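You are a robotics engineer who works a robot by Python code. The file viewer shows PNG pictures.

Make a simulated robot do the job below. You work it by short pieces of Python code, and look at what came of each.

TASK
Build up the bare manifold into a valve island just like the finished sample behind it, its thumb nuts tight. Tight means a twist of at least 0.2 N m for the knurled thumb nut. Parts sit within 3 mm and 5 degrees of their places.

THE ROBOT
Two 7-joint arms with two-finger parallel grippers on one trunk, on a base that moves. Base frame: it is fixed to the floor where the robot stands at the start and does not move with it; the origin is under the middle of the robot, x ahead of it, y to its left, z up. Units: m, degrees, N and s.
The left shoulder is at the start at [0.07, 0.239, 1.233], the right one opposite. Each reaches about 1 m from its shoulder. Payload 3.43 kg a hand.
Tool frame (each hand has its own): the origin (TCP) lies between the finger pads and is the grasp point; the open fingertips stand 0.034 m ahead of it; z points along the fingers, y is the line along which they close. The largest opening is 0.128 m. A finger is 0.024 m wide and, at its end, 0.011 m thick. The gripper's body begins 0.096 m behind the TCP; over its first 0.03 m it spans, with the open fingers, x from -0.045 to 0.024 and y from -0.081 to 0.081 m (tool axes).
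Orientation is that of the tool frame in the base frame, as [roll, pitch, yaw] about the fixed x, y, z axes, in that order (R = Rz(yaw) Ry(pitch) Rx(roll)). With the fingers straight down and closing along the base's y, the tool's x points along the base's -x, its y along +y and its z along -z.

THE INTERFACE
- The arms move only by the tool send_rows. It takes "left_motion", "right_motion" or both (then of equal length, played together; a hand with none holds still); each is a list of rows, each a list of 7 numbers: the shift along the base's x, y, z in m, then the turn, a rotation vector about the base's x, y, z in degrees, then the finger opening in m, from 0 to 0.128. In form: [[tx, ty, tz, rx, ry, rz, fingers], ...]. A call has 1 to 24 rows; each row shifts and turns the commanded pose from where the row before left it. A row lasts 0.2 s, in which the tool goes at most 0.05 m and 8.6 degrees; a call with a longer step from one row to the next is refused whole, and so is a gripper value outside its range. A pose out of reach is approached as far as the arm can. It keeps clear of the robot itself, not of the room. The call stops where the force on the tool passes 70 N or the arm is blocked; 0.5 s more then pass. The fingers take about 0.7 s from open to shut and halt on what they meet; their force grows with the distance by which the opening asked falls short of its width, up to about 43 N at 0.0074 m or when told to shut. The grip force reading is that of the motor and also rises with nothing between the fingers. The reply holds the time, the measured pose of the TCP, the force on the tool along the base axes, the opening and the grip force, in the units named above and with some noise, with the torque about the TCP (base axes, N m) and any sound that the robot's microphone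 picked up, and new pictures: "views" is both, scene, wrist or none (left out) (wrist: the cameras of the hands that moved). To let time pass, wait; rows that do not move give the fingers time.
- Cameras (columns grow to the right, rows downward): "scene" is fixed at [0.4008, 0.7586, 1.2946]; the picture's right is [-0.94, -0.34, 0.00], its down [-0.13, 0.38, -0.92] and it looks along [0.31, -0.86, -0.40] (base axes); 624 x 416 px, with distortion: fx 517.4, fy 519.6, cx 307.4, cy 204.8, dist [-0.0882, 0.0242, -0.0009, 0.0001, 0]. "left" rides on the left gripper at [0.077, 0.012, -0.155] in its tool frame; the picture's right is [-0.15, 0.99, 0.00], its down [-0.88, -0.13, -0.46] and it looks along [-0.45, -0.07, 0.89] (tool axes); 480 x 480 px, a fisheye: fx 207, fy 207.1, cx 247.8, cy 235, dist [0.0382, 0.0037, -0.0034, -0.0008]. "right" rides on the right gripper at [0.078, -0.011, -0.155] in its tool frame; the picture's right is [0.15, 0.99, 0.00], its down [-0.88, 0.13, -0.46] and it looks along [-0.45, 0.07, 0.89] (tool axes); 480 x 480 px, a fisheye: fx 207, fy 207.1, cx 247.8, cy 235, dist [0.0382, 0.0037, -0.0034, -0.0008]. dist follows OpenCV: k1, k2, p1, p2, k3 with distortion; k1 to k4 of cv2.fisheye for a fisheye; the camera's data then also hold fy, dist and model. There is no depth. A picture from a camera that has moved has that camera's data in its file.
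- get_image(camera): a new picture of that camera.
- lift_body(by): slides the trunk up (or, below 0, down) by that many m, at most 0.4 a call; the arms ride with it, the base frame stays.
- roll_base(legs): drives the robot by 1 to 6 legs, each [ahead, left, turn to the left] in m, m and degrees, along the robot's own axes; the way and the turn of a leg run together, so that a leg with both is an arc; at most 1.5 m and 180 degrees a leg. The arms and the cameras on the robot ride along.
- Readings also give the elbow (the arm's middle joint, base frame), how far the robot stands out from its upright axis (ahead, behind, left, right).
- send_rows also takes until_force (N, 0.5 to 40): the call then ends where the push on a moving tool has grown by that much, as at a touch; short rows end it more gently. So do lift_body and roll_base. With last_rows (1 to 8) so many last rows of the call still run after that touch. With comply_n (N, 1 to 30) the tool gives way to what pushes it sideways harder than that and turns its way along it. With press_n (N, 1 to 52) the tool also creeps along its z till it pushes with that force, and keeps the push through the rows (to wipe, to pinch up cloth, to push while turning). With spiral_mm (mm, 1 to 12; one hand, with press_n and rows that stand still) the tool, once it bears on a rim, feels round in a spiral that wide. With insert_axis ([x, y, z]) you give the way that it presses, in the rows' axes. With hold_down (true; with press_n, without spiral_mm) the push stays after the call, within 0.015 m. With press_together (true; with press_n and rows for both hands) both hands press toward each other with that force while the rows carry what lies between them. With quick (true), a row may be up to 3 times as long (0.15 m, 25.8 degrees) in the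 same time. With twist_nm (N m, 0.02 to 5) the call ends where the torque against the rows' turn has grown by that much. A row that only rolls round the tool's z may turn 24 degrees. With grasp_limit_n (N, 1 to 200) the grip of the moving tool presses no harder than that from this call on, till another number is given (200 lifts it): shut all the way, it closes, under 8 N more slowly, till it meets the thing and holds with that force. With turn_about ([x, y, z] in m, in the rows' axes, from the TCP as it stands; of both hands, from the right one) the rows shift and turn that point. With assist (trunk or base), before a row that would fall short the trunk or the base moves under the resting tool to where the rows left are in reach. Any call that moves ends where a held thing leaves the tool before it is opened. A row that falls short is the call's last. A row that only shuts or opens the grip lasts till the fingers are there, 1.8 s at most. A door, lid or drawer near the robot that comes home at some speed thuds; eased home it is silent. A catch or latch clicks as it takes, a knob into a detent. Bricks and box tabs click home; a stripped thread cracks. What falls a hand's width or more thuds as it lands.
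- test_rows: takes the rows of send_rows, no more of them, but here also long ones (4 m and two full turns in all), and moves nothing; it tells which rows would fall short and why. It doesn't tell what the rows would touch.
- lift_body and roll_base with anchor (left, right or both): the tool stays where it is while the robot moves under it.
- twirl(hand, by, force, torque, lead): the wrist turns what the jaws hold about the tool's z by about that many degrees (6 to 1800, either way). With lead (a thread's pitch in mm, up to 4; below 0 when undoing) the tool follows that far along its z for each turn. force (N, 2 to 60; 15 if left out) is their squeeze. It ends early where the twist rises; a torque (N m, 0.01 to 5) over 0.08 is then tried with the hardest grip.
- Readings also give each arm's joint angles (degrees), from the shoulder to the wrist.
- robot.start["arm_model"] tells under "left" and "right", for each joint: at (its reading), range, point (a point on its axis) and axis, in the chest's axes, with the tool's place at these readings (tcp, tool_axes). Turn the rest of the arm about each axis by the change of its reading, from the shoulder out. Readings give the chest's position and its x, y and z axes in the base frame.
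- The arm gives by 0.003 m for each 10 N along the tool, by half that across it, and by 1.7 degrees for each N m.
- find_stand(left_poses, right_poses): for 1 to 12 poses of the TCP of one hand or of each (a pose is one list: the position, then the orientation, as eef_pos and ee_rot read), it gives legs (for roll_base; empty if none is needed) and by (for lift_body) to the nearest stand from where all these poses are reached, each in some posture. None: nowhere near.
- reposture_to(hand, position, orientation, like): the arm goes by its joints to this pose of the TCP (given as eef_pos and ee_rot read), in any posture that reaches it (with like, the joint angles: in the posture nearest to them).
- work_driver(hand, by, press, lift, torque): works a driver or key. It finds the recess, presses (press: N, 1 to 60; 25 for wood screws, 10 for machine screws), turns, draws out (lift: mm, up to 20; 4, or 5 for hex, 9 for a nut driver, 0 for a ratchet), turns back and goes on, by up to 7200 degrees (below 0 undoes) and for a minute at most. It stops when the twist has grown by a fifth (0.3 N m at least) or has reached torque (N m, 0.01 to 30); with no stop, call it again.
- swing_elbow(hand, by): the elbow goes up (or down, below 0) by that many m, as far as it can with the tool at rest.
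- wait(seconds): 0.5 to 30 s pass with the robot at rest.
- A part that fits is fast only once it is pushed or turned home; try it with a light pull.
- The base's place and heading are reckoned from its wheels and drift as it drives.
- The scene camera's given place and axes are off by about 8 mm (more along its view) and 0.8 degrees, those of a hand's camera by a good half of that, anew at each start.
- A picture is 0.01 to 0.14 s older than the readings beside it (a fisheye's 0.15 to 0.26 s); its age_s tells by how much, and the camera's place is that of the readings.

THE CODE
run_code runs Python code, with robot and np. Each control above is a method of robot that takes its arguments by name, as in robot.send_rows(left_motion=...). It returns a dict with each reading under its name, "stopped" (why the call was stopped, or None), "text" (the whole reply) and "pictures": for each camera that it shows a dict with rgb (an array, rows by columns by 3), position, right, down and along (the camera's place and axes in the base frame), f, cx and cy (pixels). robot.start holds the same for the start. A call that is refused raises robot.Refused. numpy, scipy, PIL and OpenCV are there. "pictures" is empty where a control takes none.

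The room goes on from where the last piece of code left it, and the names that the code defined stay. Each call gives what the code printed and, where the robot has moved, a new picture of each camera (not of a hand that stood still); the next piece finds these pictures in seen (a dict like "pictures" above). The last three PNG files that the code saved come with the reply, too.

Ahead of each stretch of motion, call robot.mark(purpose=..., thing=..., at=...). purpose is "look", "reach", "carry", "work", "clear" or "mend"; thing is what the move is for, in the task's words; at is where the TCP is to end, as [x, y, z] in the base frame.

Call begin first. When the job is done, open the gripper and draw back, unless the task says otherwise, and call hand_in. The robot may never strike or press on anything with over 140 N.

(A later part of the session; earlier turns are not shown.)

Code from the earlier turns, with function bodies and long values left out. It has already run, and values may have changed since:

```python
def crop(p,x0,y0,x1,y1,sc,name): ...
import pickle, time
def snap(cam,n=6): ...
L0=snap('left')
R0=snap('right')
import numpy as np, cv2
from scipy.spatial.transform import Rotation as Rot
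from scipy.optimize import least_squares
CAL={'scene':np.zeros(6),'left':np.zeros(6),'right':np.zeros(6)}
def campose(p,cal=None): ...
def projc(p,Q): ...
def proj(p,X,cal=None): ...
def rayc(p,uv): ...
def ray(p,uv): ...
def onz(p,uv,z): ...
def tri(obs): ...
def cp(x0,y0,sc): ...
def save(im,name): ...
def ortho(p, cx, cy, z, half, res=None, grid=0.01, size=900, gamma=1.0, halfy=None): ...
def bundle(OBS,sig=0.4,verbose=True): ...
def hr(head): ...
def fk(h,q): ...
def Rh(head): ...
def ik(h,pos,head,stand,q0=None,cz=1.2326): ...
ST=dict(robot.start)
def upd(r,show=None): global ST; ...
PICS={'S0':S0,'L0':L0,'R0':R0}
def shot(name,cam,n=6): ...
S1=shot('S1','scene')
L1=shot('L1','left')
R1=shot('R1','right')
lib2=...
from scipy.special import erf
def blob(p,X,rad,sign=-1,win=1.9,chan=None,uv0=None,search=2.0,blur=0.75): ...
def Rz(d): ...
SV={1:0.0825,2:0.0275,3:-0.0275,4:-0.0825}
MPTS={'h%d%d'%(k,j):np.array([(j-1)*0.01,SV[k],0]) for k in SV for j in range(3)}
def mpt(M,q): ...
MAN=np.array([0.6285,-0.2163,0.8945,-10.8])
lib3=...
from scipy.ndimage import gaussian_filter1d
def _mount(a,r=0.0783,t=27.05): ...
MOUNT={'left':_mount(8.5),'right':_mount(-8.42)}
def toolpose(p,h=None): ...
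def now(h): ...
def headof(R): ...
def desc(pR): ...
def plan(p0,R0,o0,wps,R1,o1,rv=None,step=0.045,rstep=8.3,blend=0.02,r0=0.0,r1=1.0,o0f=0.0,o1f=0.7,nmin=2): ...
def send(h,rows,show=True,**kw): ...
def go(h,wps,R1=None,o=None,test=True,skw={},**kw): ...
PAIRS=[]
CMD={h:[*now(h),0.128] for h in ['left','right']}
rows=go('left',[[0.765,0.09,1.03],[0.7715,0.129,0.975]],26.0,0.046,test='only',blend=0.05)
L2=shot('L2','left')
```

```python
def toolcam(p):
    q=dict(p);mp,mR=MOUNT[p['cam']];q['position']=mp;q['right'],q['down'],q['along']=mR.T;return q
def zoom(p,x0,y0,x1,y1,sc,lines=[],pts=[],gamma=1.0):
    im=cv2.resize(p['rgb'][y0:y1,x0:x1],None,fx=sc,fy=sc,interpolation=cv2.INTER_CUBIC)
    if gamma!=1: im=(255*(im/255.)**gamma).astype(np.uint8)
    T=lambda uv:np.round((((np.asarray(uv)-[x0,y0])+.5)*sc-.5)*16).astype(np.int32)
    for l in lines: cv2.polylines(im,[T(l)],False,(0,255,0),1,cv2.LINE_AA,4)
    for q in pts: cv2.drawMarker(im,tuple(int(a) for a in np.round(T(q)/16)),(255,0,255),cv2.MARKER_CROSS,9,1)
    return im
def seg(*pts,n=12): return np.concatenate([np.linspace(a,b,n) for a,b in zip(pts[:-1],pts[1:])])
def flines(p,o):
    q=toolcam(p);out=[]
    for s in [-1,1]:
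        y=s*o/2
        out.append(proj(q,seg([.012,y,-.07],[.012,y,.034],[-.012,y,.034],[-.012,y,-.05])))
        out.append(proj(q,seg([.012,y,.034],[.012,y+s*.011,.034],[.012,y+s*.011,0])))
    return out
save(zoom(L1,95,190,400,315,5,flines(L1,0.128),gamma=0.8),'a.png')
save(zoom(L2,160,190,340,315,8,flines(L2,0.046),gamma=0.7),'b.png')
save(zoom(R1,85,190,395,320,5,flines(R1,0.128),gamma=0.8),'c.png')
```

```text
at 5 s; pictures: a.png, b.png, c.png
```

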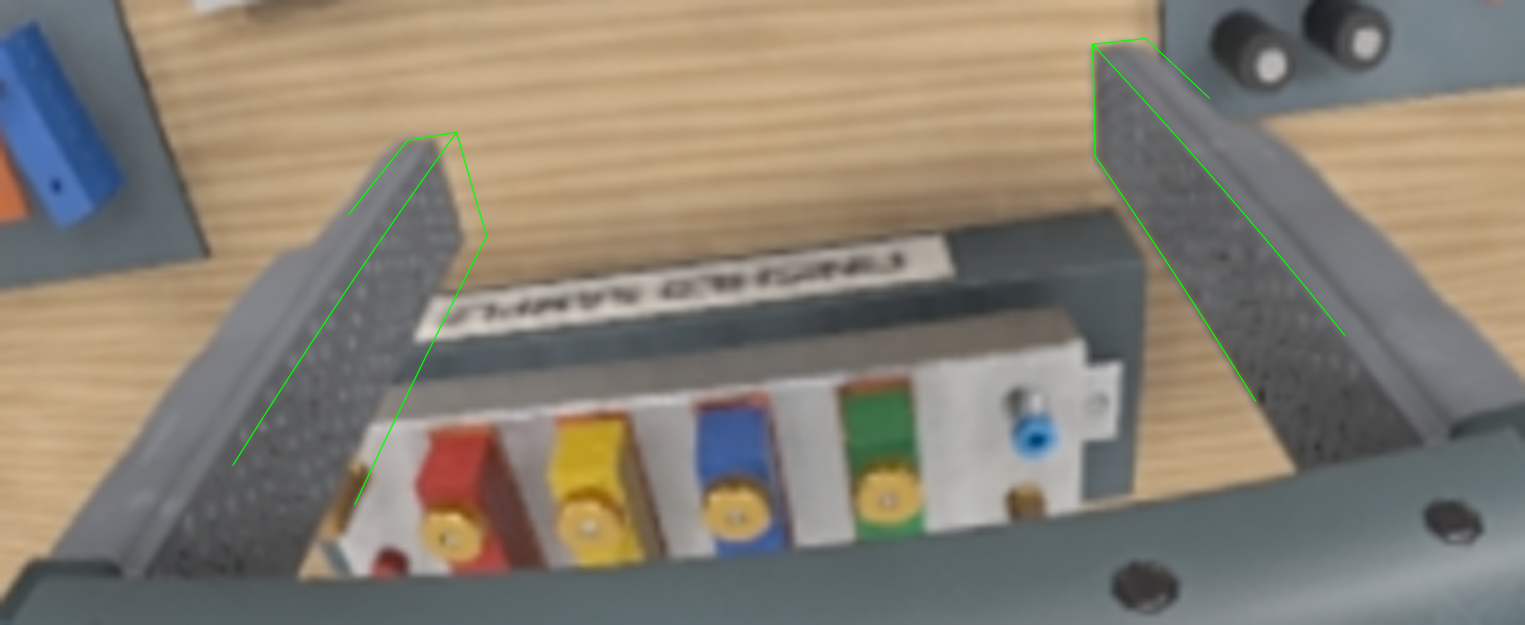

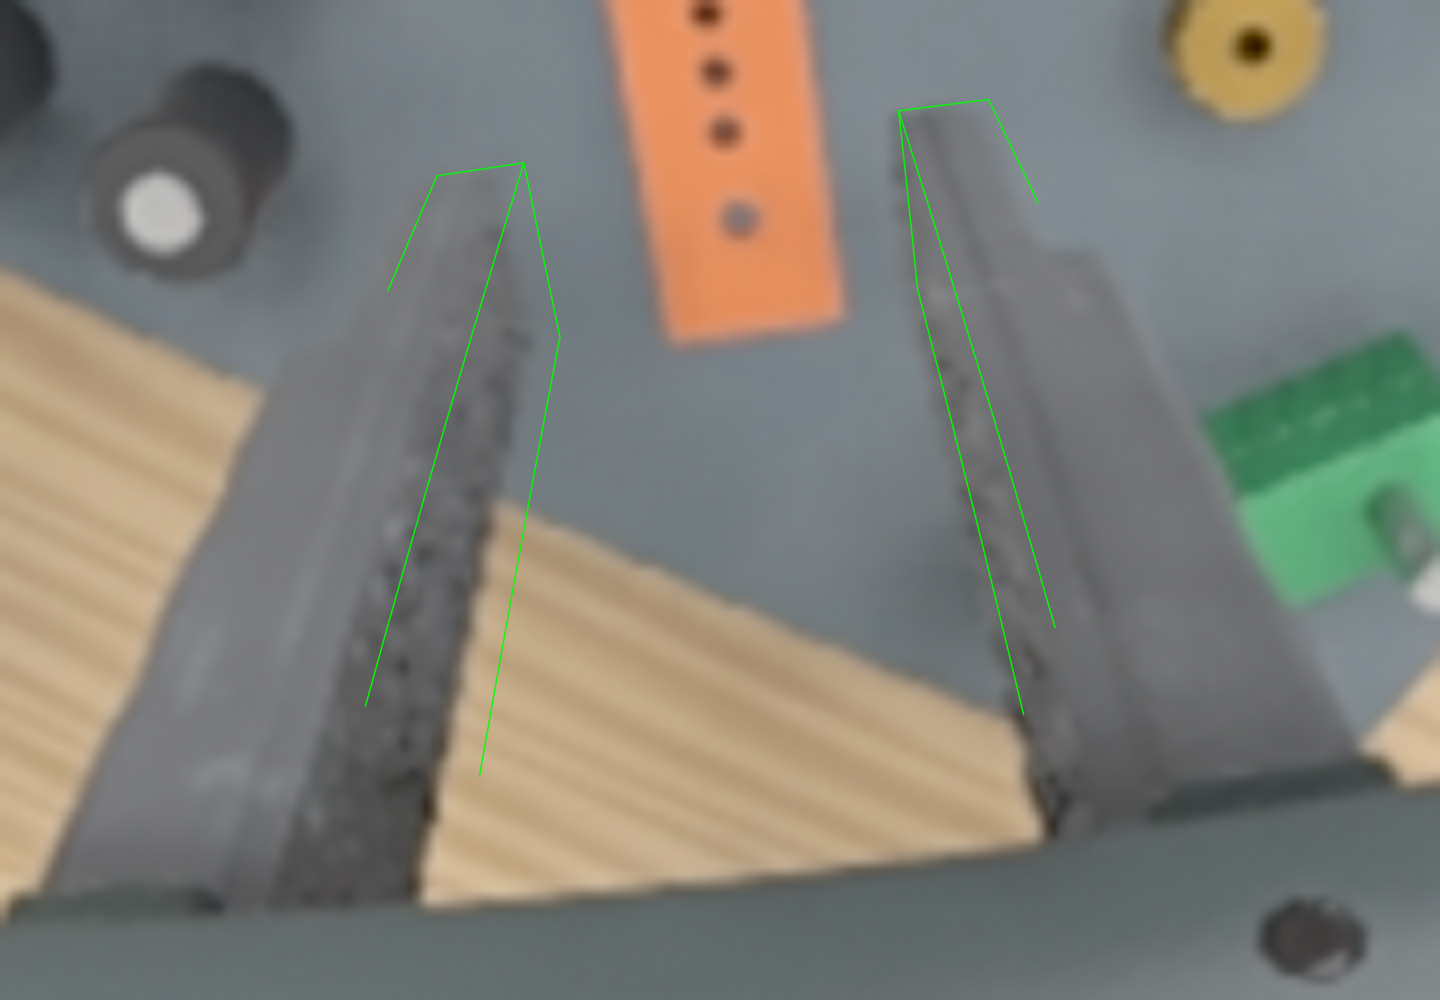

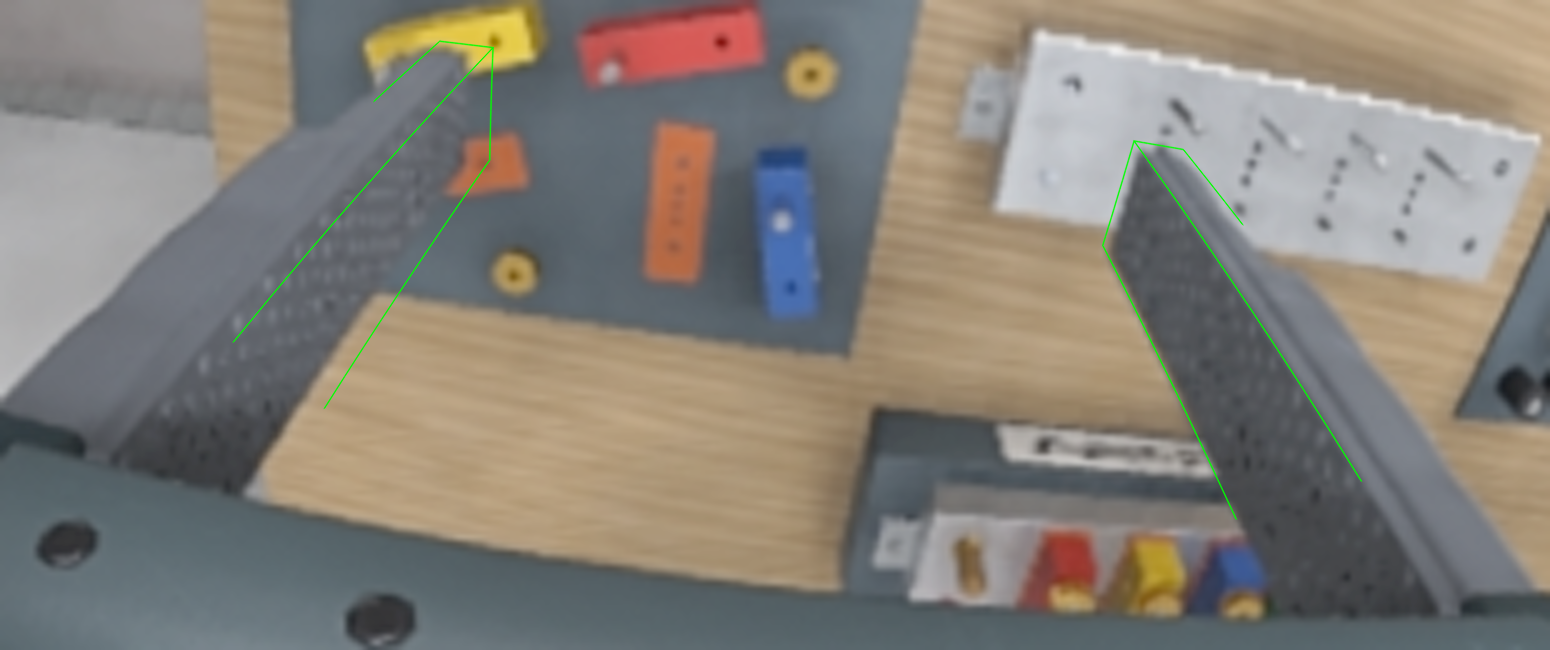

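```python
from scipy.ndimage import map_coordinates
def edgepts(p,X,k=2.0,minc=12,off=0.0,pol=None,chan=None):
    uv=proj(p,X);t=np.gradient(uv,axis=0);t/=np.linalg.norm(t,axis=1,keepdims=True);n=np.stack([-t[:,1],t[:,0]],1)
    s=np.arange(-k-1,k+1.01,0.125)+off;G=uv[:,None]+s[None,:,None]*n[:,None]
    im=p['rgb'].astype(float)
    if '_sp' not in p:
        from scipy.ndimage import spline_filter
        p['_sp']=[spline_filter(im[...,c]) for c in range(3)]
    V=np.stack([map_coordinates(p['_sp'][c],[G[...,1],G[...,0]],order=3,prefilter=False) for c in range(3)],-1)
    D=gaussian_filter1d(V,4,axis=1,order=1)*8
    if chan is None: g=np.linalg.norm(D,axis=-1)
    else: g=D@np.array(chan,float);g=abs(g) if pol is None else g*pol
    out=[];idx=[]
    for i in range(len(uv)):
        j=8+np.argmax(g[i,8:-8])
        if j<=8 or j>=len(s)-9 or g[i,j]<minc: continue
        a,b,c=g[i,j-1:j+2];out.append(uv[i]+n[i]*(s[j]+0.125*0.5*(a-c)/(a-2*b+c)));idx.append(i)
    return np.array(out).reshape(-1,2),np.array(idx,int)
def fline(kind,s,o,G):
    y=s*(o+G[0])/2;w=G[1]/2;z=G[2]
    if kind=='far': return np.array([-w,y,z-.004]),np.array([-w,y,-.03])
    if kind=='tip': return np.array([w-.003,y,z]),np.array([-w+.003,y,z])
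    if kind=='top': return np.array([w,y+s*.002,z]),np.array([w,y+s*.006,z])
FG=np.array([0.003,0.024,0.034])
for h,dy in [('left',0.0022),('right',0.002)]:
    CAL[h][:3]+=MOUNT[h][1].T@np.array([0.0005,dy,0])
FE=[]
def addfe(p,o,k=2.0):
    q=toolcam(p);pts=[]
    for kind in ['far','tip','top']:
        for s in [-1,1]:
            a,b=fline(kind,s,o,FG);e,_=edgepts(q,np.linspace(a,b,{'far':24,'tip':12,'top':4}[kind]),k,minc=22)
            if len(e): FE.append((p['cam'],kind,s,o,rayc(p,e)));pts+=list(e)
    return pts
for p,o,nm in [(L0,.128,'a'),(L1,.128,'a'),(L2,.046,'b'),(R0,.128,'c'),(R1,.128,'c')]:
    pts=addfe(p,o);save(zoom(p,70,190,410,345,4,pts=pts),nm+'.png')
# screws on the gripper body
SCR={}
for p,uvs in [(L1,[(112,320),(160,321),(324,307),(386,294)]),(R1,[(98,299),(161,314),(334,330),(386,329)])]:
    g=p['rgb'].astype(float)[...,1:].mean(2);o=[]
    for u,v in uvs:
        w=g[v-9:v+10,u-10:u+11];lo=np.percentile(w,8);hi=np.percentile(w,60);m=np.clip(((lo+hi)/2-w)/(hi-lo)*3+.5,0,1)
        n_,lab=cv2.connectedComponents((m>0.05).astype(np.uint8));m=m*(lab==lab[9,10])
        V,U=np.mgrid[v-9:v+10,u-10:u+11];o.append([(U*m).sum()/m.sum(),(V*m).sum()/m.sum()]);print(o[-1],m.sum())
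    SCR[p['cam']]=np.array(o)
    q=toolcam(p);c,d=ray(q,SCR[p['cam']]);print(c+d*((0.024-c[0])/d[:,0])[:,None])
```

```text
[np.float64(111.44821412314509), np.float64(318.60082541801955)] 56.23378839590444
[np.float64(159.7408302365741), np.float64(320.08723402957025)] 71.90917068889864
[np.float64(323.26844857640907), np.float64(306.5772806507845)] 95.6111111111111
[np.float64(384.8018008003557), np.float64(293.30235660293465)] 70.28125
[[ 0.024  -0.0533 -0.109 ]
 [ 0.024  -0.0289 -0.1089]
 [ 0.024   0.0301 -0.1091]
 [ 0.024   0.0543 -0.109 ]]
[np.float64(97.92919708029196), np.float64(297.86094890510947)] 76.11111111111111
[np.float64(160.69829081000742), np.float64(313.3762695070597)] 109.10810810810811
[np.float64(333.9977757425095), np.float64(329.60277377992935)] 77.2020202020202
[np.float64(384.80643816029857), np.float64(327.4008261180395)] 58.41763341067285
[[ 0.024  -0.0535 -0.1112]
 [ 0.024  -0.029  -0.1112]
 [ 0.024   0.0304 -0.1112]
 [ 0.024   0.0547 -0.1112]]
at 5 s; pictures: a.png, b.png, c.png
```

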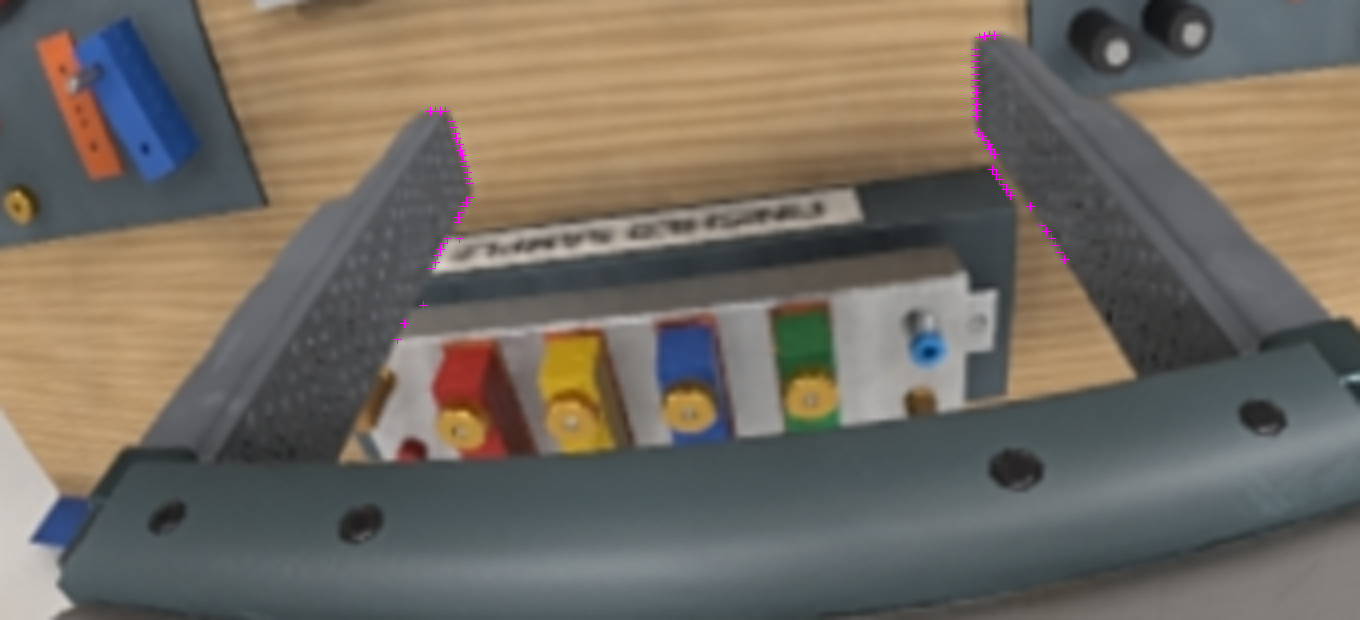

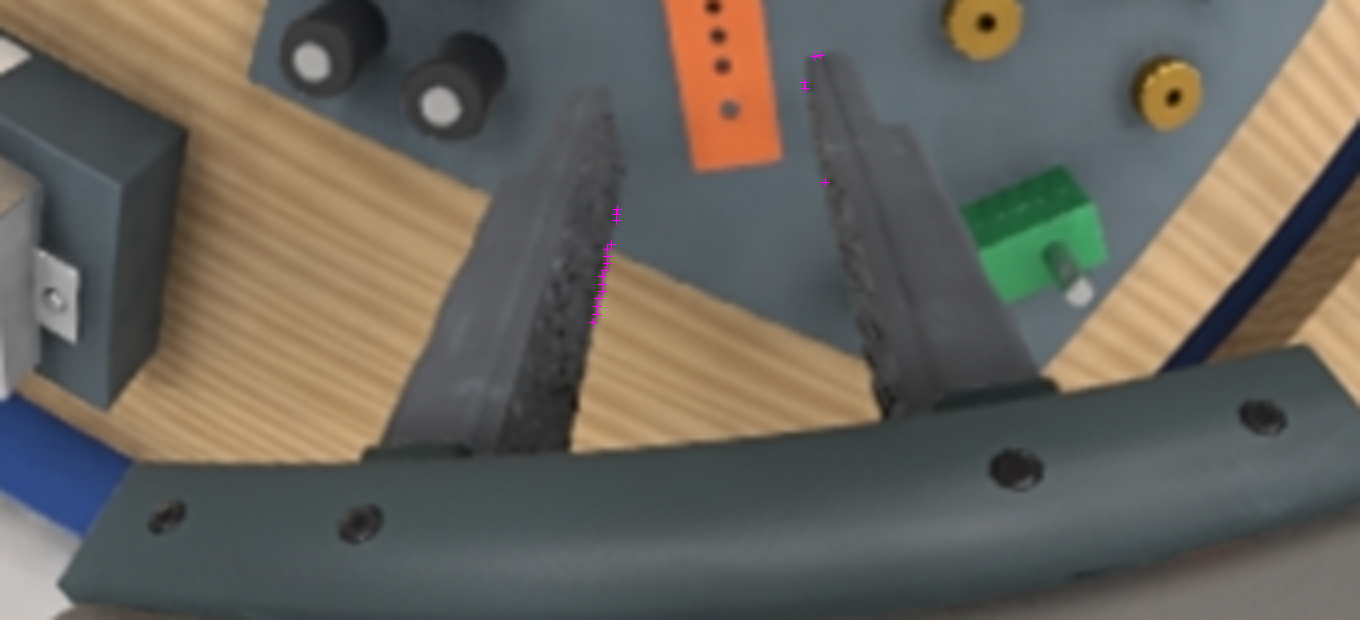

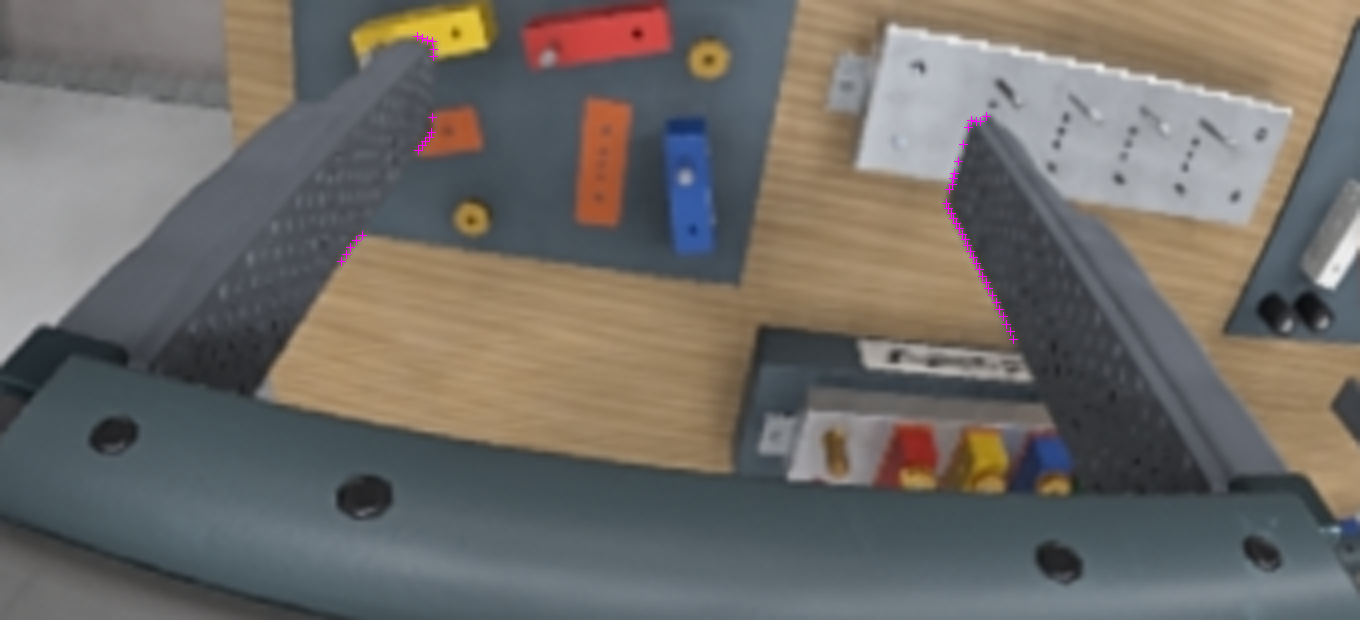

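```python
PAR={'MAN':MAN.copy(),'zg':np.array([0.874]),'zc':np.array([0.9033]),'zv':np.array([0.9013]),'zn':np.array([0.880]),
 'g2':np.array([0.7717,0.129,26.]),'gR2':np.array([0.648,-0.558,-10.5]),'gR1':np.array([0.620,-0.690,-85.]),
 'g1':np.array([0.664,0.2355,0.8795,18.5,4.5]),
 'cA':np.array([0.619,0.178]),'cB':np.array([0.6925,0.154]),'cC':np.array([0.8075,0.0525]),'cD':np.array([0.8053,0.0087]),
 'vW':np.array([0.752,0.0455]),'vG':np.array([0.8353,0.222]),'vR':np.array([0.5485,-0.525]),'vY':np.array([0.5405,-0.639]),'vB':np.array([0.686,-0.4965]),
 'n1':np.array([0.7395,0.211]),'n2':np.array([0.7395,0.289]),'n3':np.array([0.574,-0.4825]),'n4':np.array([0.686,-0.657]),
 'FG':FG.copy(),'odo':np.array([-0.0003,0.002,0.0]),'armR':np.zeros(3),'scr':np.array([0.024,0.0295,0.054,-0.110])}
GH=[-0.026,-0.01,0,0.01,0.026]
def points(P):
    D={}
    X=mpt(P['MAN'],np.array(list(MPTS.values())))
    for k,x in zip(MPTS,X): D[k]=x
    for g in ['g2','gR1','gR2']:
        c,s_=np.cos(np.radians(P[g][2])),np.sin(np.radians(P[g][2]))
        for j,u in enumerate(GH): D[g+'_%d'%j]=np.array([P[g][0]+u*c,P[g][1]+u*s_,P['zg'][0]])
    g=P['g1'];d=Rz(g[3])@np.array([np.cos(np.radians(g[4])),0,-np.sin(np.radians(g[4]))])
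    for j,u in enumerate(GH): D['g1_%d'%j]=g[:3]+u*d
    for k in ['cA','cB','cC','cD','vW','vG','vR','vY','vB','n1','n2','n3','n4']: D[k]=np.r_[P[k],P['z'+k[0]]]
    return D
def spec(k):
    if k[0]=='h': return dict(rad=0.0025)
    if k[0]=='g': return dict(rad=0.0033 if k[-1] in '04' else 0.0025,chan=[1,0,0])
    if k[0]=='c': return dict(rad=0.0062,sign=1,win=1.6)
    if k[0]=='v': return dict(rad=0.003,chan=[.3,.59,.11])
    if k[0]=='n': return dict(rad=0.003,chan=[.5,.5,0])
BO={}
def detect(p,names,search=2.0,verbose=True,maxd=2.5):
    D=points(PAR);o={}
    for k in D:
        if not any(k.startswith(n) for n in names): continue
        b=blob(p,D[k],search=search,**spec(k))
        if b is None: continue
        ok=b['amp']>18 and b['err']<0.07*b['amp']+0.5 and 0.72<b['rad']/spec(k)['rad']<1.35
        if ok: o[k]=b['uv']
    d={k:o[k]-proj(p,D[k]) for k in o}
    if verbose: print(p['name'],{k:tuple(np.round(v,1).tolist()) for k,v in d.items()})
    BO[p['name']]=o
for n_,p in PICS.items(): p['name']=n_
for h,dy in [('left',0.0022),('right',0.002)]: CAL[h][:3]-=MOUNT[h][1].T@np.array([0.0005,dy,0])
detect(L0,['h','g1','g2','c','vW','vG','vR','vB','n3'])
detect(L1,['h','g1','g2','c','v','n','gR2'],search=1)
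detect(L2,['h1','g1','g2','c','vW','n1','n2'])
detect(R0,['h1','h2','vR','vY','vB','gR1_0','gR1_4','cD'],search=1)
detect(R1,['h1','h2','h3','vR','vY','vB','gR2_0','gR2_4','gR1_0','n3','n4','cD','cC'],search=1)
detect(S1,['h1','g1','g2','vW','vG','n1','n2','vR','vB','c'],search=2)
```

```text
L0 {'h10': (-0.8, -0.0), 'h11': (-0.7, 0.1), 'h12': (-0.7, 0.1), 'h20': (-0.8, 0.1), 'h21': (-0.7, 0.0), 'h22': (-0.7, 0.1), 'h30': (-0.8, -0.0), 'h32': (-0.7, 0.2), 'h40': (-0.7, 0.2), 'h41': (-0.6, 0.2), 'h42': (-0.6, 0.2), 'g2_0': (-0.3, 0.5), 'g2_1': (-0.3, 0.3), 'g2_4': (-0.3, 0.1), 'g1_0': (-0.1, 0.1), 'g1_1': (-0.2, 0.2), 'g1_2': (-0.1, 0.1), 'g1_3': (-0.2, 0.1), 'cA': (-1.1, 0.1), 'cB': (-0.6, 0.1), 'cC': (-0.8, 0.4), 'cD': (-0.7, 0.1), 'vW': (-0.9, 0.1), 'vR': (-0.1, 0.1)}
L1 {'h10': (0.1, -0.1), 'h11': (-0.0, -0.1), 'h12': (0.0, 0.0), 'h20': (0.1, -0.1), 'h21': (0.0, 0.0), 'h22': (0.1, -0.0), 'h30': (0.2, -0.1), 'h31': (0.2, -0.0), 'h32': (0.2, -0.1), 'h40': (0.1, -0.1), 'h41': (0.1, -0.2), 'h42': (0.2, 0.1), 'g2_0': (-0.1, 0.2), 'g2_1': (-0.1, 0.1), 'g2_2': (-0.1, 0.2), 'g2_3': (-0.1, 0.0), 'g2_4': (-0.1, 0.0), 'gR2_2': (0.5, -0.2), 'gR2_3': (0.2, -0.7), 'g1_4': (-0.2, 0.1), 'cA': (-0.5, 0.2), 'cB': (-0.2, 0.1), 'cC': (-0.5, 0.3), 'cD': (-0.3, 0.1), 'vW': (-0.7, 0.1), 'vB': (0.2, -0.6), 'n1': (-0.6, -0.0), 'n3': (-0.7, -0.9)}
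L2 {'h11': (-0.9, 0.1), 'h12': (-0.9, 0.2), 'g2_0': (1.2, 1.8), 'g2_1': (1.1, 1.7), 'g2_2': (1.1, 1.8), 'g2_3': (1.1, 2.0), 'g2_4': (1.2, 1.8), 'g1_0': (2.1, 1.5), 'g1_1': (2.1, 1.4), 'g1_2': (2.1, 1.7), 'g1_3': (1.9, 1.4), 'g1_4': (1.8, 1.5), 'cB': (1.5, 1.1), 'cC': (0.1, 2.6), 'cD': (-0.2, 2.1), 'vW': (-0.1, 1.4), 'n1': (0.4, 0.5), 'n2': (1.0, 0.8)}
R0 {'h10': (-0.8, 0.0), 'gR1_0': (-0.7, -0.1), 'vR': (-0.4, -0.5), 'vY': (-0.4, -0.1)}
R1 {'h12': (-0.1, 0.3), 'h20': (-0.2, 0.3), 'h22': (-0.3, 0.2), 'h30': (-0.2, 0.2), 'gR1_0': (-0.2, 0.3), 'gR2_0': (-0.0, 0.4), 'gR2_4': (-0.1, 0.2), 'cD': (0.0, 0.3), 'vR': (-0.0, -0.0), 'vB': (-0.2, 0.3), 'n3': (-0.0, 0.1)}
S1 {'h10': (0.2, -0.0), 'g2_2': (0.2, -0.6), 'g2_4': (0.3, -0.6), 'g1_0': (-0.3, -0.1), 'g1_1': (-0.2, 0.0), 'g1_2': (-0.2, 0.0), 'g1_3': (-0.1, -0.0), 'g1_4': (0.1, -0.1), 'cD': (0.4, -0.9), 'vG': (0.5, -0.6), 'n1': (2.0, -2.9), 'n2': (2.2, -3.4)}
at 5 s; pictures: none, as the robot has not moved
```

```python
from scipy.sparse import lil_matrix
DP={}   # per picture: shift (base), rotvec (base)
EXTRA=[]  # extra residual functions of (P, cal)
def basepose(p):
    if '_R' not in p:
        R=np.stack([p['right'],p['down'],p['along']],1);U,_,Vt=np.linalg.svd(R);p['_R']=U@Vt
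    return np.array(p['position']),p['_R']
def rv2m(v): return cv2.Rodrigues(np.asarray(v,float))[0]
def campose(p,cal=None):
    R=np.stack([p['right'],p['down'],p['along']],1);U,_,Vt=np.linalg.svd(R);R=U@Vt
    c=CAL[p['cam']] if cal is None else cal
    pos=np.array(p['position'])
    if 'fix' in p and cal is None: pos=pos+p['fix'][:3];R=rv2m(p['fix'][3:])@R
    return pos+R@c[:3], R@rv2m(c[3:6])
def toolcam(p):
    q={k:v for k,v in p.items() if k not in('fix','_R')};mp,mR=MOUNT[p['cam']];q['position']=mp;q['right'],q['down'],q['along']=mR.T;return q
PRI={'scene':np.array([.005,.005,.008]+[np.radians(.6)]*3),'left':np.array([.003,.003,.004]+[np.radians(.35)]*3)};PRI['right']=PRI['left']
def BA(names=None,sp=0.0008,sr=0.07,show=True):
    names=names or list(BO)
    P0=dict(PAR)
    for c in CAL: P0['cal_'+c]=CAL[c]
    for n in names:
        if PICS[n]['cam']!='scene': P0['dp_'+n]=DP.get(n,np.zeros(6))
    keys=list(P0);off=np.cumsum([0]+[len(P0[k]) for k in keys]);x0=np.concatenate([P0[k] for k in keys])
    un=lambda x:{k:x[off[i]:off[i+1]] for i,k in enumerate(keys)}
    def fixof(P,n):
        p=PICS[n];f_=P['dp_'+n].copy()
        if p['cam']=='right': f_[:3]+=P['armR']
        if n in('L0','R0'):
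            a=np.radians(P['odo'][2]);f_[:3]+=np.r_[P['odo'][:2],0]+np.cross([0,0,a],p['position']-[.6,-.2,0]);f_[5]+=a
        return f_
    def f(x,det=False):
        P=un(x);D=points(P);r={}
        r['weak']=(x-x0)*np.where(abs(x0)>2,0.1,10)
        for c in CAL: r['cal'+c]=P['cal_'+c]/PRI[c]
        r['odo']=P['odo']/[.003,.003,.3];r['armR']=P['armR']/.0015;r['FG']=(P['FG']-[.003,.024,.034])/[.002,.0004,.0004];r['scrp']=(P['scr'][:1]-.024)/.002
        for n in names:
            p=PICS[n];pos,R=basepose(p);c=P['cal_'+p['cam']]
            if p['cam']!='scene':
                f_=fixof(P,n);pos=pos+f_[:3];R=rv2m(f_[3:])@R;r['dp'+n]=P['dp_'+n]/np.array([sp]*3+[np.radians(sr)]*3)
            if not BO[n]: continue
            X=np.array([D[k] for k in BO[n]]);e=(projc(p,(X-pos-R@c[:3])@R@rv2m(c[3:]))-np.array(list(BO[n].values()))).ravel()/0.12
            r[n]=e if det else e/(1+(e/2)**2)**.25
        TC={h:(MOUNT[h][0]+MOUNT[h][1]@P['cal_'+h][:3],MOUNT[h][1]@rv2m(P['cal_'+h][3:])) for h in MOUNT}
        for i,(h,kind,s,o,d) in enumerate(FE):
            a,b=fline(kind,s,o,P['FG']);c,R=TC[h];nn=np.cross(a-c,b-c);e=(d@R.T)@nn/np.linalg.norm(nn)*207/0.25
            r['fe%d'%i]=e*.25 if det else e/(1+(e/1.5)**2)**.3*min(1,np.sqrt(3/len(e)))
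        for h in SCR:
            s=P['scr'];X=np.array([[s[0],y,s[3]] for y in(-s[2],-s[1],s[1],s[2])]);c,R=TC[h]
            r['scr'+h]=(projc(L0,(X-c)@R)-SCR[h]).ravel()/0.3
        for i,g in enumerate(EXTRA): r['x%d'%i]=g(P,TC)
        return r if det else np.concatenate(list(r.values()))
    sol=least_squares(f,x0,x_scale=np.where(abs(x0)>2,0.1,0.001),method='lm');P=un(sol.x);sd=un(np.sqrt(np.diag(np.linalg.inv(sol.jac.T@sol.jac))))
    for k in PAR: PAR[k]=P[k].copy()
    for c in CAL: CAL[c]=P['cal_'+c].copy();print(c,CAL[c][:3]*1000,np.degrees(CAL[c][3:]),'sd',np.round(sd['cal_'+c][:3]*1000,2),np.round(np.degrees(sd['cal_'+c][3:]),2))
    r=f(sol.x,True)
    for n in names:
        if 'dp_'+n in P: DP[n]=P['dp_'+n].copy();PICS[n]['fix']=fixof(P,n)
        if n in r: print(n,len(BO[n]),'rms %.2f'%(np.std(r[n])*.12),*((np.round(DP[n][:3]*1000,2),np.round(np.degrees(DP[n][3:]),3)) if n in DP else ()))
    if show:
        for k in PAR: print(k,PAR[k],'sd',sd[k])
        print([(FE[i][:4],round(np.median(r['fe%d'%i]),2)) for i in range(len(FE))]);print(r['scrleft']*.3,r['scrright']*.3)
    for i in range(len(EXTRA)): print('x',i,np.round(r['x%d'%i],1))
t0=time.time();BA();print(time.time()-t0)
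```

```text
scene [-0.7816 -1.8656 -9.5273] [-1.012   0.5663  0.1132] sd [1.38 1.87 1.41] [0.1  0.08 0.12]
left [ 0.1514 -1.3705  2.6871] [-0.3379 -0.0241 -0.2369] sd [0.19 0.34 0.73] [0.09 0.05 0.04]
right [ 1.394  -2.1416  7.1753] [ 0.0566  0.4905 -0.4384] sd [0.19 0.36 0.72] [0.1  0.06 0.05]
L0 24 rms 0.09 [-0.24  0.33  0.17] [-0.033  0.002 -0.028]
L1 28 rms 0.08 [-0.36  0.09  1.38] [ 0.013 -0.018  0.047]
L2 18 rms 0.07 [ 0.17 -0.61 -1.62] [-0.051  0.025 -0.037]
R0 4 rms 0.06 [ 0.24 -0.26  0.6 ] [-0.044 -0.024  0.044]
R1 11 rms 0.08 [ 0.19  0.38 -0.6 ] [-0.009  0.001 -0.02 ]
S1 12 rms 0.05
MAN [  0.6306  -0.2141   0.8911 -10.5376] sd [0.0007 0.0006 0.0009 0.0736]
zg [0.871] sd [0.001]
zc [0.9005] sd [0.0009]
zv [0.8976] sd [0.001]
zn [0.8796] sd [0.0009]
g2 [ 0.7732  0.1327 26.3727] sd [0.0007 0.0006 0.1944]
gR2 [  0.6509  -0.5535 -10.6614] sd [0.0008 0.0008 0.5164]
gR1 [  0.6232  -0.6852 -85.0164] sd [0.0046 0.0011 9.9897]
g1 [ 0.6648  0.2394  0.8764 18.6634  4.8976] sd [0.0007 0.0007 0.0009 0.2106 0.2569]
cA [0.6196 0.1797] sd [0.0007 0.0007]
cB [0.6933 0.1569] sd [0.0007 0.0006]
cC [0.8098 0.0554] sd [0.0007 0.0006]
cD [0.8072 0.0117] sd [0.0007 0.0006]
vW [0.7536 0.0478] sd [0.0007 0.0006]
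vG [0.8374 0.2252] sd [0.0009 0.0009]
vR [ 0.5512 -0.5208] sd [0.0008 0.0008]
vY [ 0.5443 -0.6341] sd [0.001  0.0011]
vB [ 0.6885 -0.4931] sd [0.0008 0.0008]
n1 [0.7392 0.2115] sd [0.0007 0.0007]
n2 [0.739  0.2895] sd [0.0007 0.0007]
n3 [ 0.5753 -0.4786] sd [0.0008 0.0008]
n4 [ 0.686 -0.657] sd [0.1 0.1]
FG [0.0023 0.0236 0.0339] sd [0.0004 0.0002 0.0004]
odo [-0.      0.001   0.0602] sd [0.0008 0.0008 0.0566]
armR [ 0.0015  0.0004 -0.    ] sd [0.0009 0.0009 0.001 ]
scr [ 0.0228  0.0295  0.0538 -0.1053] sd [0.0006 0.0003 0.0006 0.0008]
[(('left', 'far', -1, 0.128), np.float64(0.15)), (('left', 'far', 1, 0.128), np.float64(0.15)), (('left', 'tip', -1, 0.128), np.float64(0.01)), (('left', 'top', -1, 0.128), np.float64(-0.15)), (('left', 'far', -1, 0.128), np.float64(0.15)), (('left', 'far', 1, 0.128), np.float64(0.07)), (('left', 'tip', -1, 0.128), np.float64(-0.06)), (('left', 'tip', 1, 0.128), np.float64(-0.07)), (('left', 'top', -1, 0.128), np.float64(-0.04)), (('left', 'top', 1, 0.128), np.float64(-0.06)), (('left', 'far', -1, 0.046), np.float64(-0.06)), (('left', 'far', 1, 0.046), np.float64(-0.11)), (('left', 'tip', 1, 0.046), np.float64(1.13)), (('left', 'top', 1, 0.046), np.float64(-0.11)), (('right', 'far', -1, 0.128), np.float64(-0.14)), (('right', 'far', 1, 0.128), np.float64(-0.06)), (('right', 'tip', 1, 0.128), np.float64(0.08)), (('right', 'top', -1, 0.128), np.float64(0.42)), (('right', 'top', 1, 0.128), np.float64(0.08)), (('right', 'far', -1, 0.128), np.float64(-0.06)), (('right', 'far', 1, 0.128), np.float64(-0.09)), (('right', 'tip', -1, 0.128), np.float64(0.18)), (('right', 'tip', 1, 0.128), np.float64(0.06)), (('right', 'top', -1, 0.128), np.float64(-0.05)), (('right', 'top', 1, 0.128), np.float64(0.19))]
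[-0.1017 -0.0087 -0.0654  0.1226 -0.0507 -0.1872 -0.0369  0.0453] [-0.1198  0.1015  0.0362 -0.0392 -0.0066  0.0094 -0.1558 -0.0417]
2.1873061656951904
at 5 s; pictures: none, as the robot has not moved
```

```python
def tp(p):
    pos,R=basepose(p)
    if 'fix' in p: pos=pos+p['fix'][:3];R=rv2m(p['fix'][3:])@R
    mp,mR=MOUNT[p['cam']];Rt=R@mR.T;return pos-Rt@mp,Rt
def sync(p):
    h=p['cam'];a=tp(p);print('true',desc(a),'| minus cmd',np.round((a[0]-CMD[h][0])*1000,2),np.round(np.degrees(Rot.from_matrix(a[1]@CMD[h][1].T).as_rotvec()),2));CMD[h][0],CMD[h][1]=a
sync(L2)
g=PAR['g2']
robot.mark(purpose='reach',thing='gasket',at=[g[0],g[1],0.902])
go('left',[[g[0],g[1],0.9065]],g[2],test=False,step=0.03)
L3=shot('L3','left')
r=send('left',[[0,0,-0.0008,0,0,0,0.046]]*12,until_force=2.5);print(r['text'])
L4=shot('L4','left')
crop(L4,160,140,340,320,6,'b.png')
```

```text
true tcp [772.  130.9 975.2] head 25.85 lean [ 0.09 -0.08] | minus cmd [0.45 1.92 0.16] [-0.08 -0.09 -0.15]
left t 6.6 pos [0.7721, 0.1334, 0.9073] rot [180.0, -0.1, -153.7] F [-0.3, 0.4, -0.1] T [-0.01, 0.02, 0.04] op 0.0464 g 0.0 stop None
  extra {"left joints allow a turn about the tool's z of": [70.0, -270.0]}
   now tcp [772.8 134.  908.2] head 26.44 lean [-0.02 -0.02] | cmd tcp [773.2 132.7 906.5] head 26.37 lean [0. 0.]
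left t 9.5 pos [0.7711, 0.1325, 0.9001] rot [180.0, -0.1, -153.6] F [-0.3, 0.6, -0.1] T [0.0, -0.04, -0.03] op 0.0457 g 0.0 stop stopped in row 12 (left hand): the force on the tool changed by as much as was asked; the commanded pose now lies on the row's line, as far along as the tool got
  extra {"left joints allow a turn about the tool's z of": [70.0, -270.0], 'stopped in row 12 (left hand)': "the force on the tool changed by as much as was asked; the commanded pose now lies on the row's line, as far along as the tool got"}
   now tcp [769.9 130.9 900.4] head 26.39 lean [ 0.02 -0.05] | cmd tcp [773.2 132.7 896.9] head 26.37 lean [0. 0.]
t: 9.5
left_eef_pos: [0.7711, 0.1325, 0.9001]
left_ee_rot: [180.0, -0.1, -153.6]
left_wrist_force: [-0.3, 0.6, -0.1]
left_ft_torque: [0.0, -0.04, -0.03]
left_opening: 0.0457
left_grasp_force: 0.0
left_joint angles: [84.1, 55.0, -96.0, 98.1, -95.0, 79.7, -99.1]
left_elbow: [0.546, 0.3817, 1.2035]
right_eef_pos: [0.4851, -0.4763, 1.231]
right_ee_rot: [-179.9, -0.1, 169.2]
right_wrist_force: [-0.5, -0.5, -0.7]
right_ft_torque: [0.03, -0.01, 0.01]
right_opening: 0.1279
right_grasp_force: 0.0
right_joint angles: [103.8, 54.0, -64.7, 122.0, -61.6, 115.1, -103.7]
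right_elbow: [0.3319, -0.7346, 1.3099]
left joints allow a turn about the tool's z of: [70.0, -270.0]
trunk travel left (down, up): [-0.713, 0.227]
robot x, y, heading: [0.105, -0.1142, -10.6]
stands out: [0.664, 0.299, 0.648, 0.648]
chest position: [0.1125, -0.1148, 1.2319]
chest axes: [[0.9825, -0.1864, -0.0037], [0.1864, 0.9825, -0.0002], [0.0037, -0.0005, 1.0]]
stopped in row 12 (left hand): the force on the tool changed by as much as was asked; the commanded pose now lies on the row's line, as far along as the tool got
at 10 s; pictures: scene, left, b.png
```

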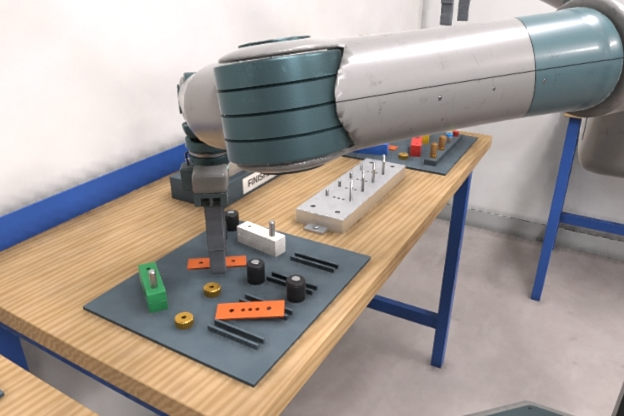

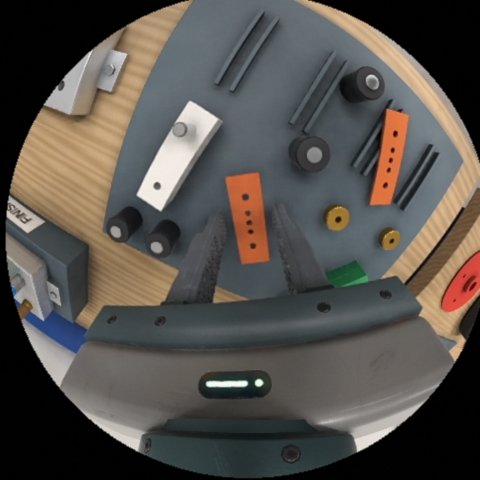

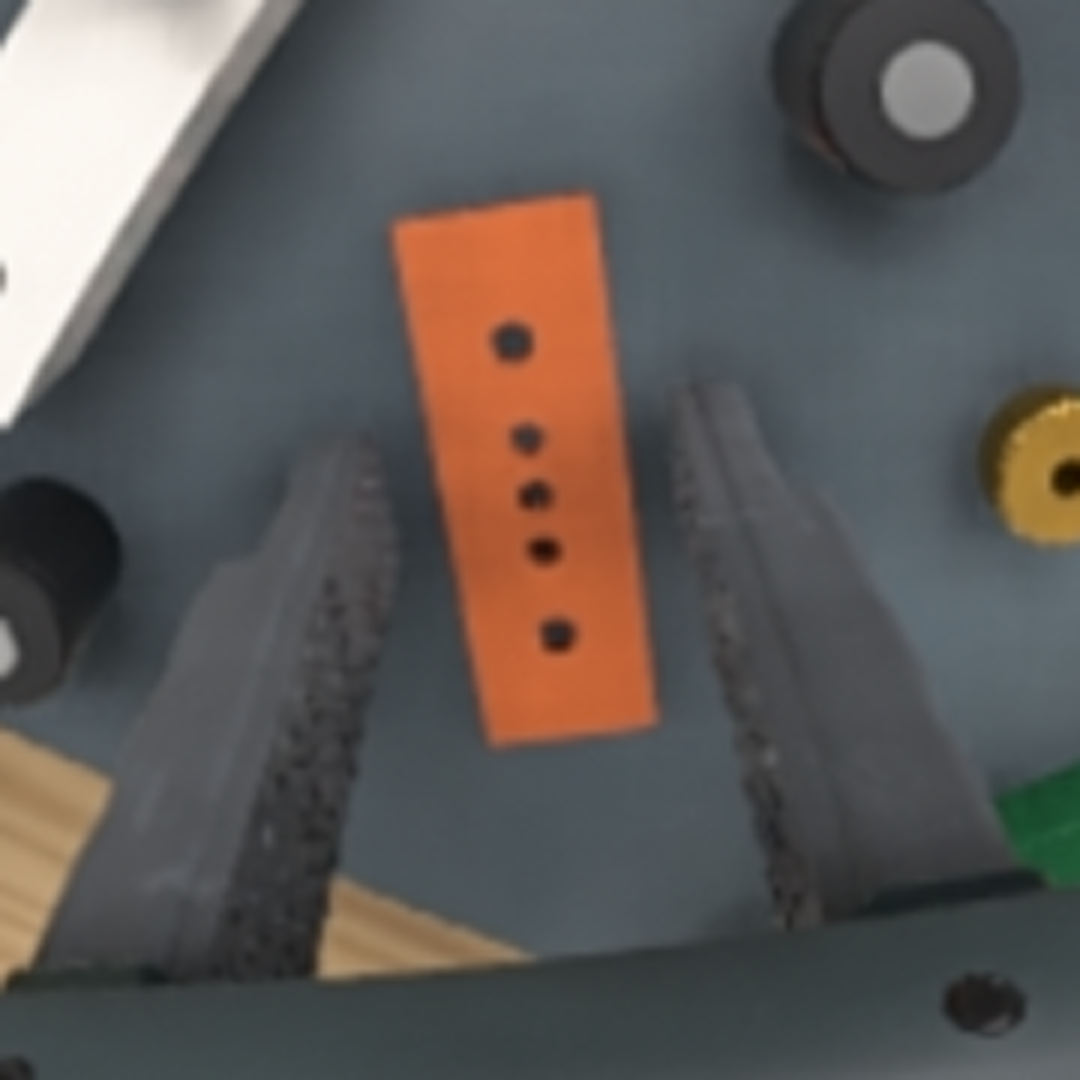

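```python
def loc(p,names,sp=0.0009,sr=0.05,quiet=False):
    p.pop('fix',None)
    for it in range(2):
        detect(p,names,search=3.0 if it==0 else 1.0,verbose=False);n=p['name'];D=points(PAR)
        X=np.array([D[k] for k in BO[n]]);U=np.array(list(BO[n].values()))
        def f(x):
            p['fix']=x;e=(proj(p,X)-U).ravel()/0.1
            return np.r_[x/np.array([sp]*3+[np.radians(sr)]*3),e/(1+(e/2)**2)**.25]
        s=least_squares(f,np.zeros(6),x_scale=.001,method='lm');p['fix']=s.x.copy()
    sd=np.sqrt(np.diag(np.linalg.inv(s.jac.T@s.jac)))
    if not quiet: print(n,len(X),'rms %.2f'%np.std(proj(p,X)-U),'fix',np.round(s.x[:3]*1000,2),np.round(np.degrees(s.x[3:]),3),'sd',np.round(sd[:3]*1000,2),'->',desc(tp(p)))
def intool(p,X):
    a,R=tp(p);return (np.asarray(X)-a)@R
for p in (L2,L3,L4):
    loc(p,['g1','g2','c','vW','n1','n2']);D=points(PAR);print(intool(p,[D['g2_0'],D['g2_4']])*1000)
BA(show=False);print(PAR['zg'],PAR['MAN'],PAR['FG'])
for p in (L2,L3,L4):
    D=points(PAR);print(desc(tp(p)),intool(p,D['g2_2'])*1000)
```

```text
L2 16 rms 0.07 fix [ 0.07 -0.76 -1.73] [-0.014  0.002 -0.042] sd [0.2  0.19 0.11] -> tcp [771.9 130.9 975.1] head 25.85 lean [ 0.11 -0.05]
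[[ 24.1792   1.0245 104.0419]
 [-27.8186   1.5014 104.1155]]
L3 16 rms 0.10 fix [-0.49 -1.6   1.74] [-0.007  0.021 -0.104] sd [0.14 0.13 0.08] -> tcp [772.3 132.2 909.9] head 26.33 lean [-0.05 -0.02]
[[ 24.9478   0.0352  38.8677]
 [-27.0521   0.0708  38.821 ]]
L4 16 rms 0.10 fix [ 1.34 -0.03  0.85] [ 0.035 -0.028 -0.041] sd [0.13 0.12 0.07] -> tcp [771.3 130.9 901.3] head 26.35 lean [ 0.04 -0.02]
[[ 23.5084   0.7599  30.2591]
 [-28.4916   0.7836  30.2882]]
scene [ -0.5994  -0.6362 -11.2509] [-0.9778  0.5517  0.0486] sd [1.26 1.67 1.23] [0.09 0.07 0.11]
left [ 0.0693 -1.4903  2.626 ] [-0.3798  0.0004 -0.2363] sd [0.19 0.34 0.73] [0.09 0.05 0.04]
right [ 1.4451 -2.2333  7.1123] [ 0.0276  0.4769 -0.4423] sd [0.19 0.35 0.71] [0.1  0.06 0.05]
L0 24 rms 0.09 [-0.24  0.38 -0.02] [-0.038  0.027 -0.017]
L1 28 rms 0.08 [-0.48  0.12  0.97] [ 0.019 -0.006  0.084]
L2 16 rms 0.07 [-0.11 -0.2  -2.24] [-0.026  0.006 -0.009]
R0 4 rms 0.05 [ 0.23 -0.29  0.48] [-0.039 -0.02   0.029]
R1 11 rms 0.07 [ 0.15  0.36 -0.52] [-0.015  0.007  0.001]
S1 12 rms 0.05
L3 16 rms 0.08 [-0.65 -0.99  1.1 ] [-0.025  0.022 -0.07 ]
L4 16 rms 0.07 [1.14 0.52 0.17] [ 0.035 -0.044 -0.006]
[0.8701] [  0.6306  -0.214    0.8906 -10.4958] [0.0023 0.0236 0.0339]
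tcp [771.7 131.4 974.6] head 25.88 lean [ 0.11 -0.06] [ -2.0072   1.2382 104.4999]
tcp [772.2 132.8 909.2] head 26.37 lean [-0.05 -0.04] [-1.1772  0.005  39.1395]
tcp [771.1 131.5 900.6] head 26.38 lean [ 0.06 -0.02] [-2.611   0.7227 30.5634]
at 10 s; pictures: none, as the robot has not moved
```

```python
r=send('left',[[0,0,0,0,0,0,0.0]],grasp_limit_n=20)
L5=shot('L5','left');print(L5['age_s'])
loc(L5,['g1','c','vW','n1','n2'])
def gasket_in_hand(p,g0=None,show=None):
    q=toolcam(p);g=np.array([0,0,0.0305,0,0.]) if g0 is None else np.array(g0,float)
    def pts(g):
        d=Rz(g[3])@np.array([-np.cos(np.radians(g[4])),0,np.sin(np.radians(g[4]))]);return g[:3]+np.array(GH)[:,None]*d
    for it in range(2):
        B=[blob(q,X,search=3 if it==0 else 1,**spec('g_%d'%j)) for j,X in enumerate(pts(g))]
        U=np.array([b['uv'] for b in B]);W=np.array([1.0 if (b['amp']>18 and b['err']<0.07*b['amp']+.5) else 0.02 for b in B])[:,None]
        s=least_squares(lambda x:np.r_[((proj(q,pts(x))-U)*W).ravel()/.07,(x[2]-.0305)/.0004,x[4]/0.5],g,x_scale=[.001]*3+[1,1]);g=s.x
    print('gasket in hand',np.round(g[:3]*1000,2),np.round(g[3:],2),'w',W.ravel(),'res',np.round(s.fun[:10]*.07,2),'rad',[round(b['rad']*1000,2) for b in B])
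    return g,pts(g)
GI=gasket_in_hand(L5,[-.002,0,.0305,0,0])
crop(L5,160,140,340,320,6,'b.png')
```

```text
left t 11.1 pos [0.7708, 0.1327, 0.9002] rot [180.0, -0.3, -153.7] F [0.4, 0.1, 0.3] T [-0.01, 0.0, 0.04] op 0.029 g 21.1 stop None
  extra {'left_mean force': [0.17, 0.04, 0.27], 'right_mean force': [0.25, -0.05, -0.01], "left joints allow a turn about the tool's z of": [70.0, -270.0]}
   now tcp [770.8 131.  900.1] head 26.44 lean [-0.22 -0.03] | cmd tcp [769.9 130.9 900.4] head 26.39 lean [ 0.02 -0.05]
0.192
L5 11 rms 0.06 fix [0.01 0.71 0.67] [ 0.022 -0.007 -0.081] sd [0.14 0.13 0.07] -> tcp [770.8 131.7 900.8] head 26.36 lean [-0.22 -0.01]
gasket in hand [-2.85  0.03 30.61] [0.11 0.41] w [1. 1. 1. 1. 1.] res [ 0.05  0.08 -0.01 -0.22 -0.08 -0.01 -0.01  0.21  0.05 -0.05] rad [np.float64(3.18), np.float64(2.63), np.float64(2.56), np.float64(2.44), np.float64(3.15)]
at 11 s; pictures: scene, left, b.png
```

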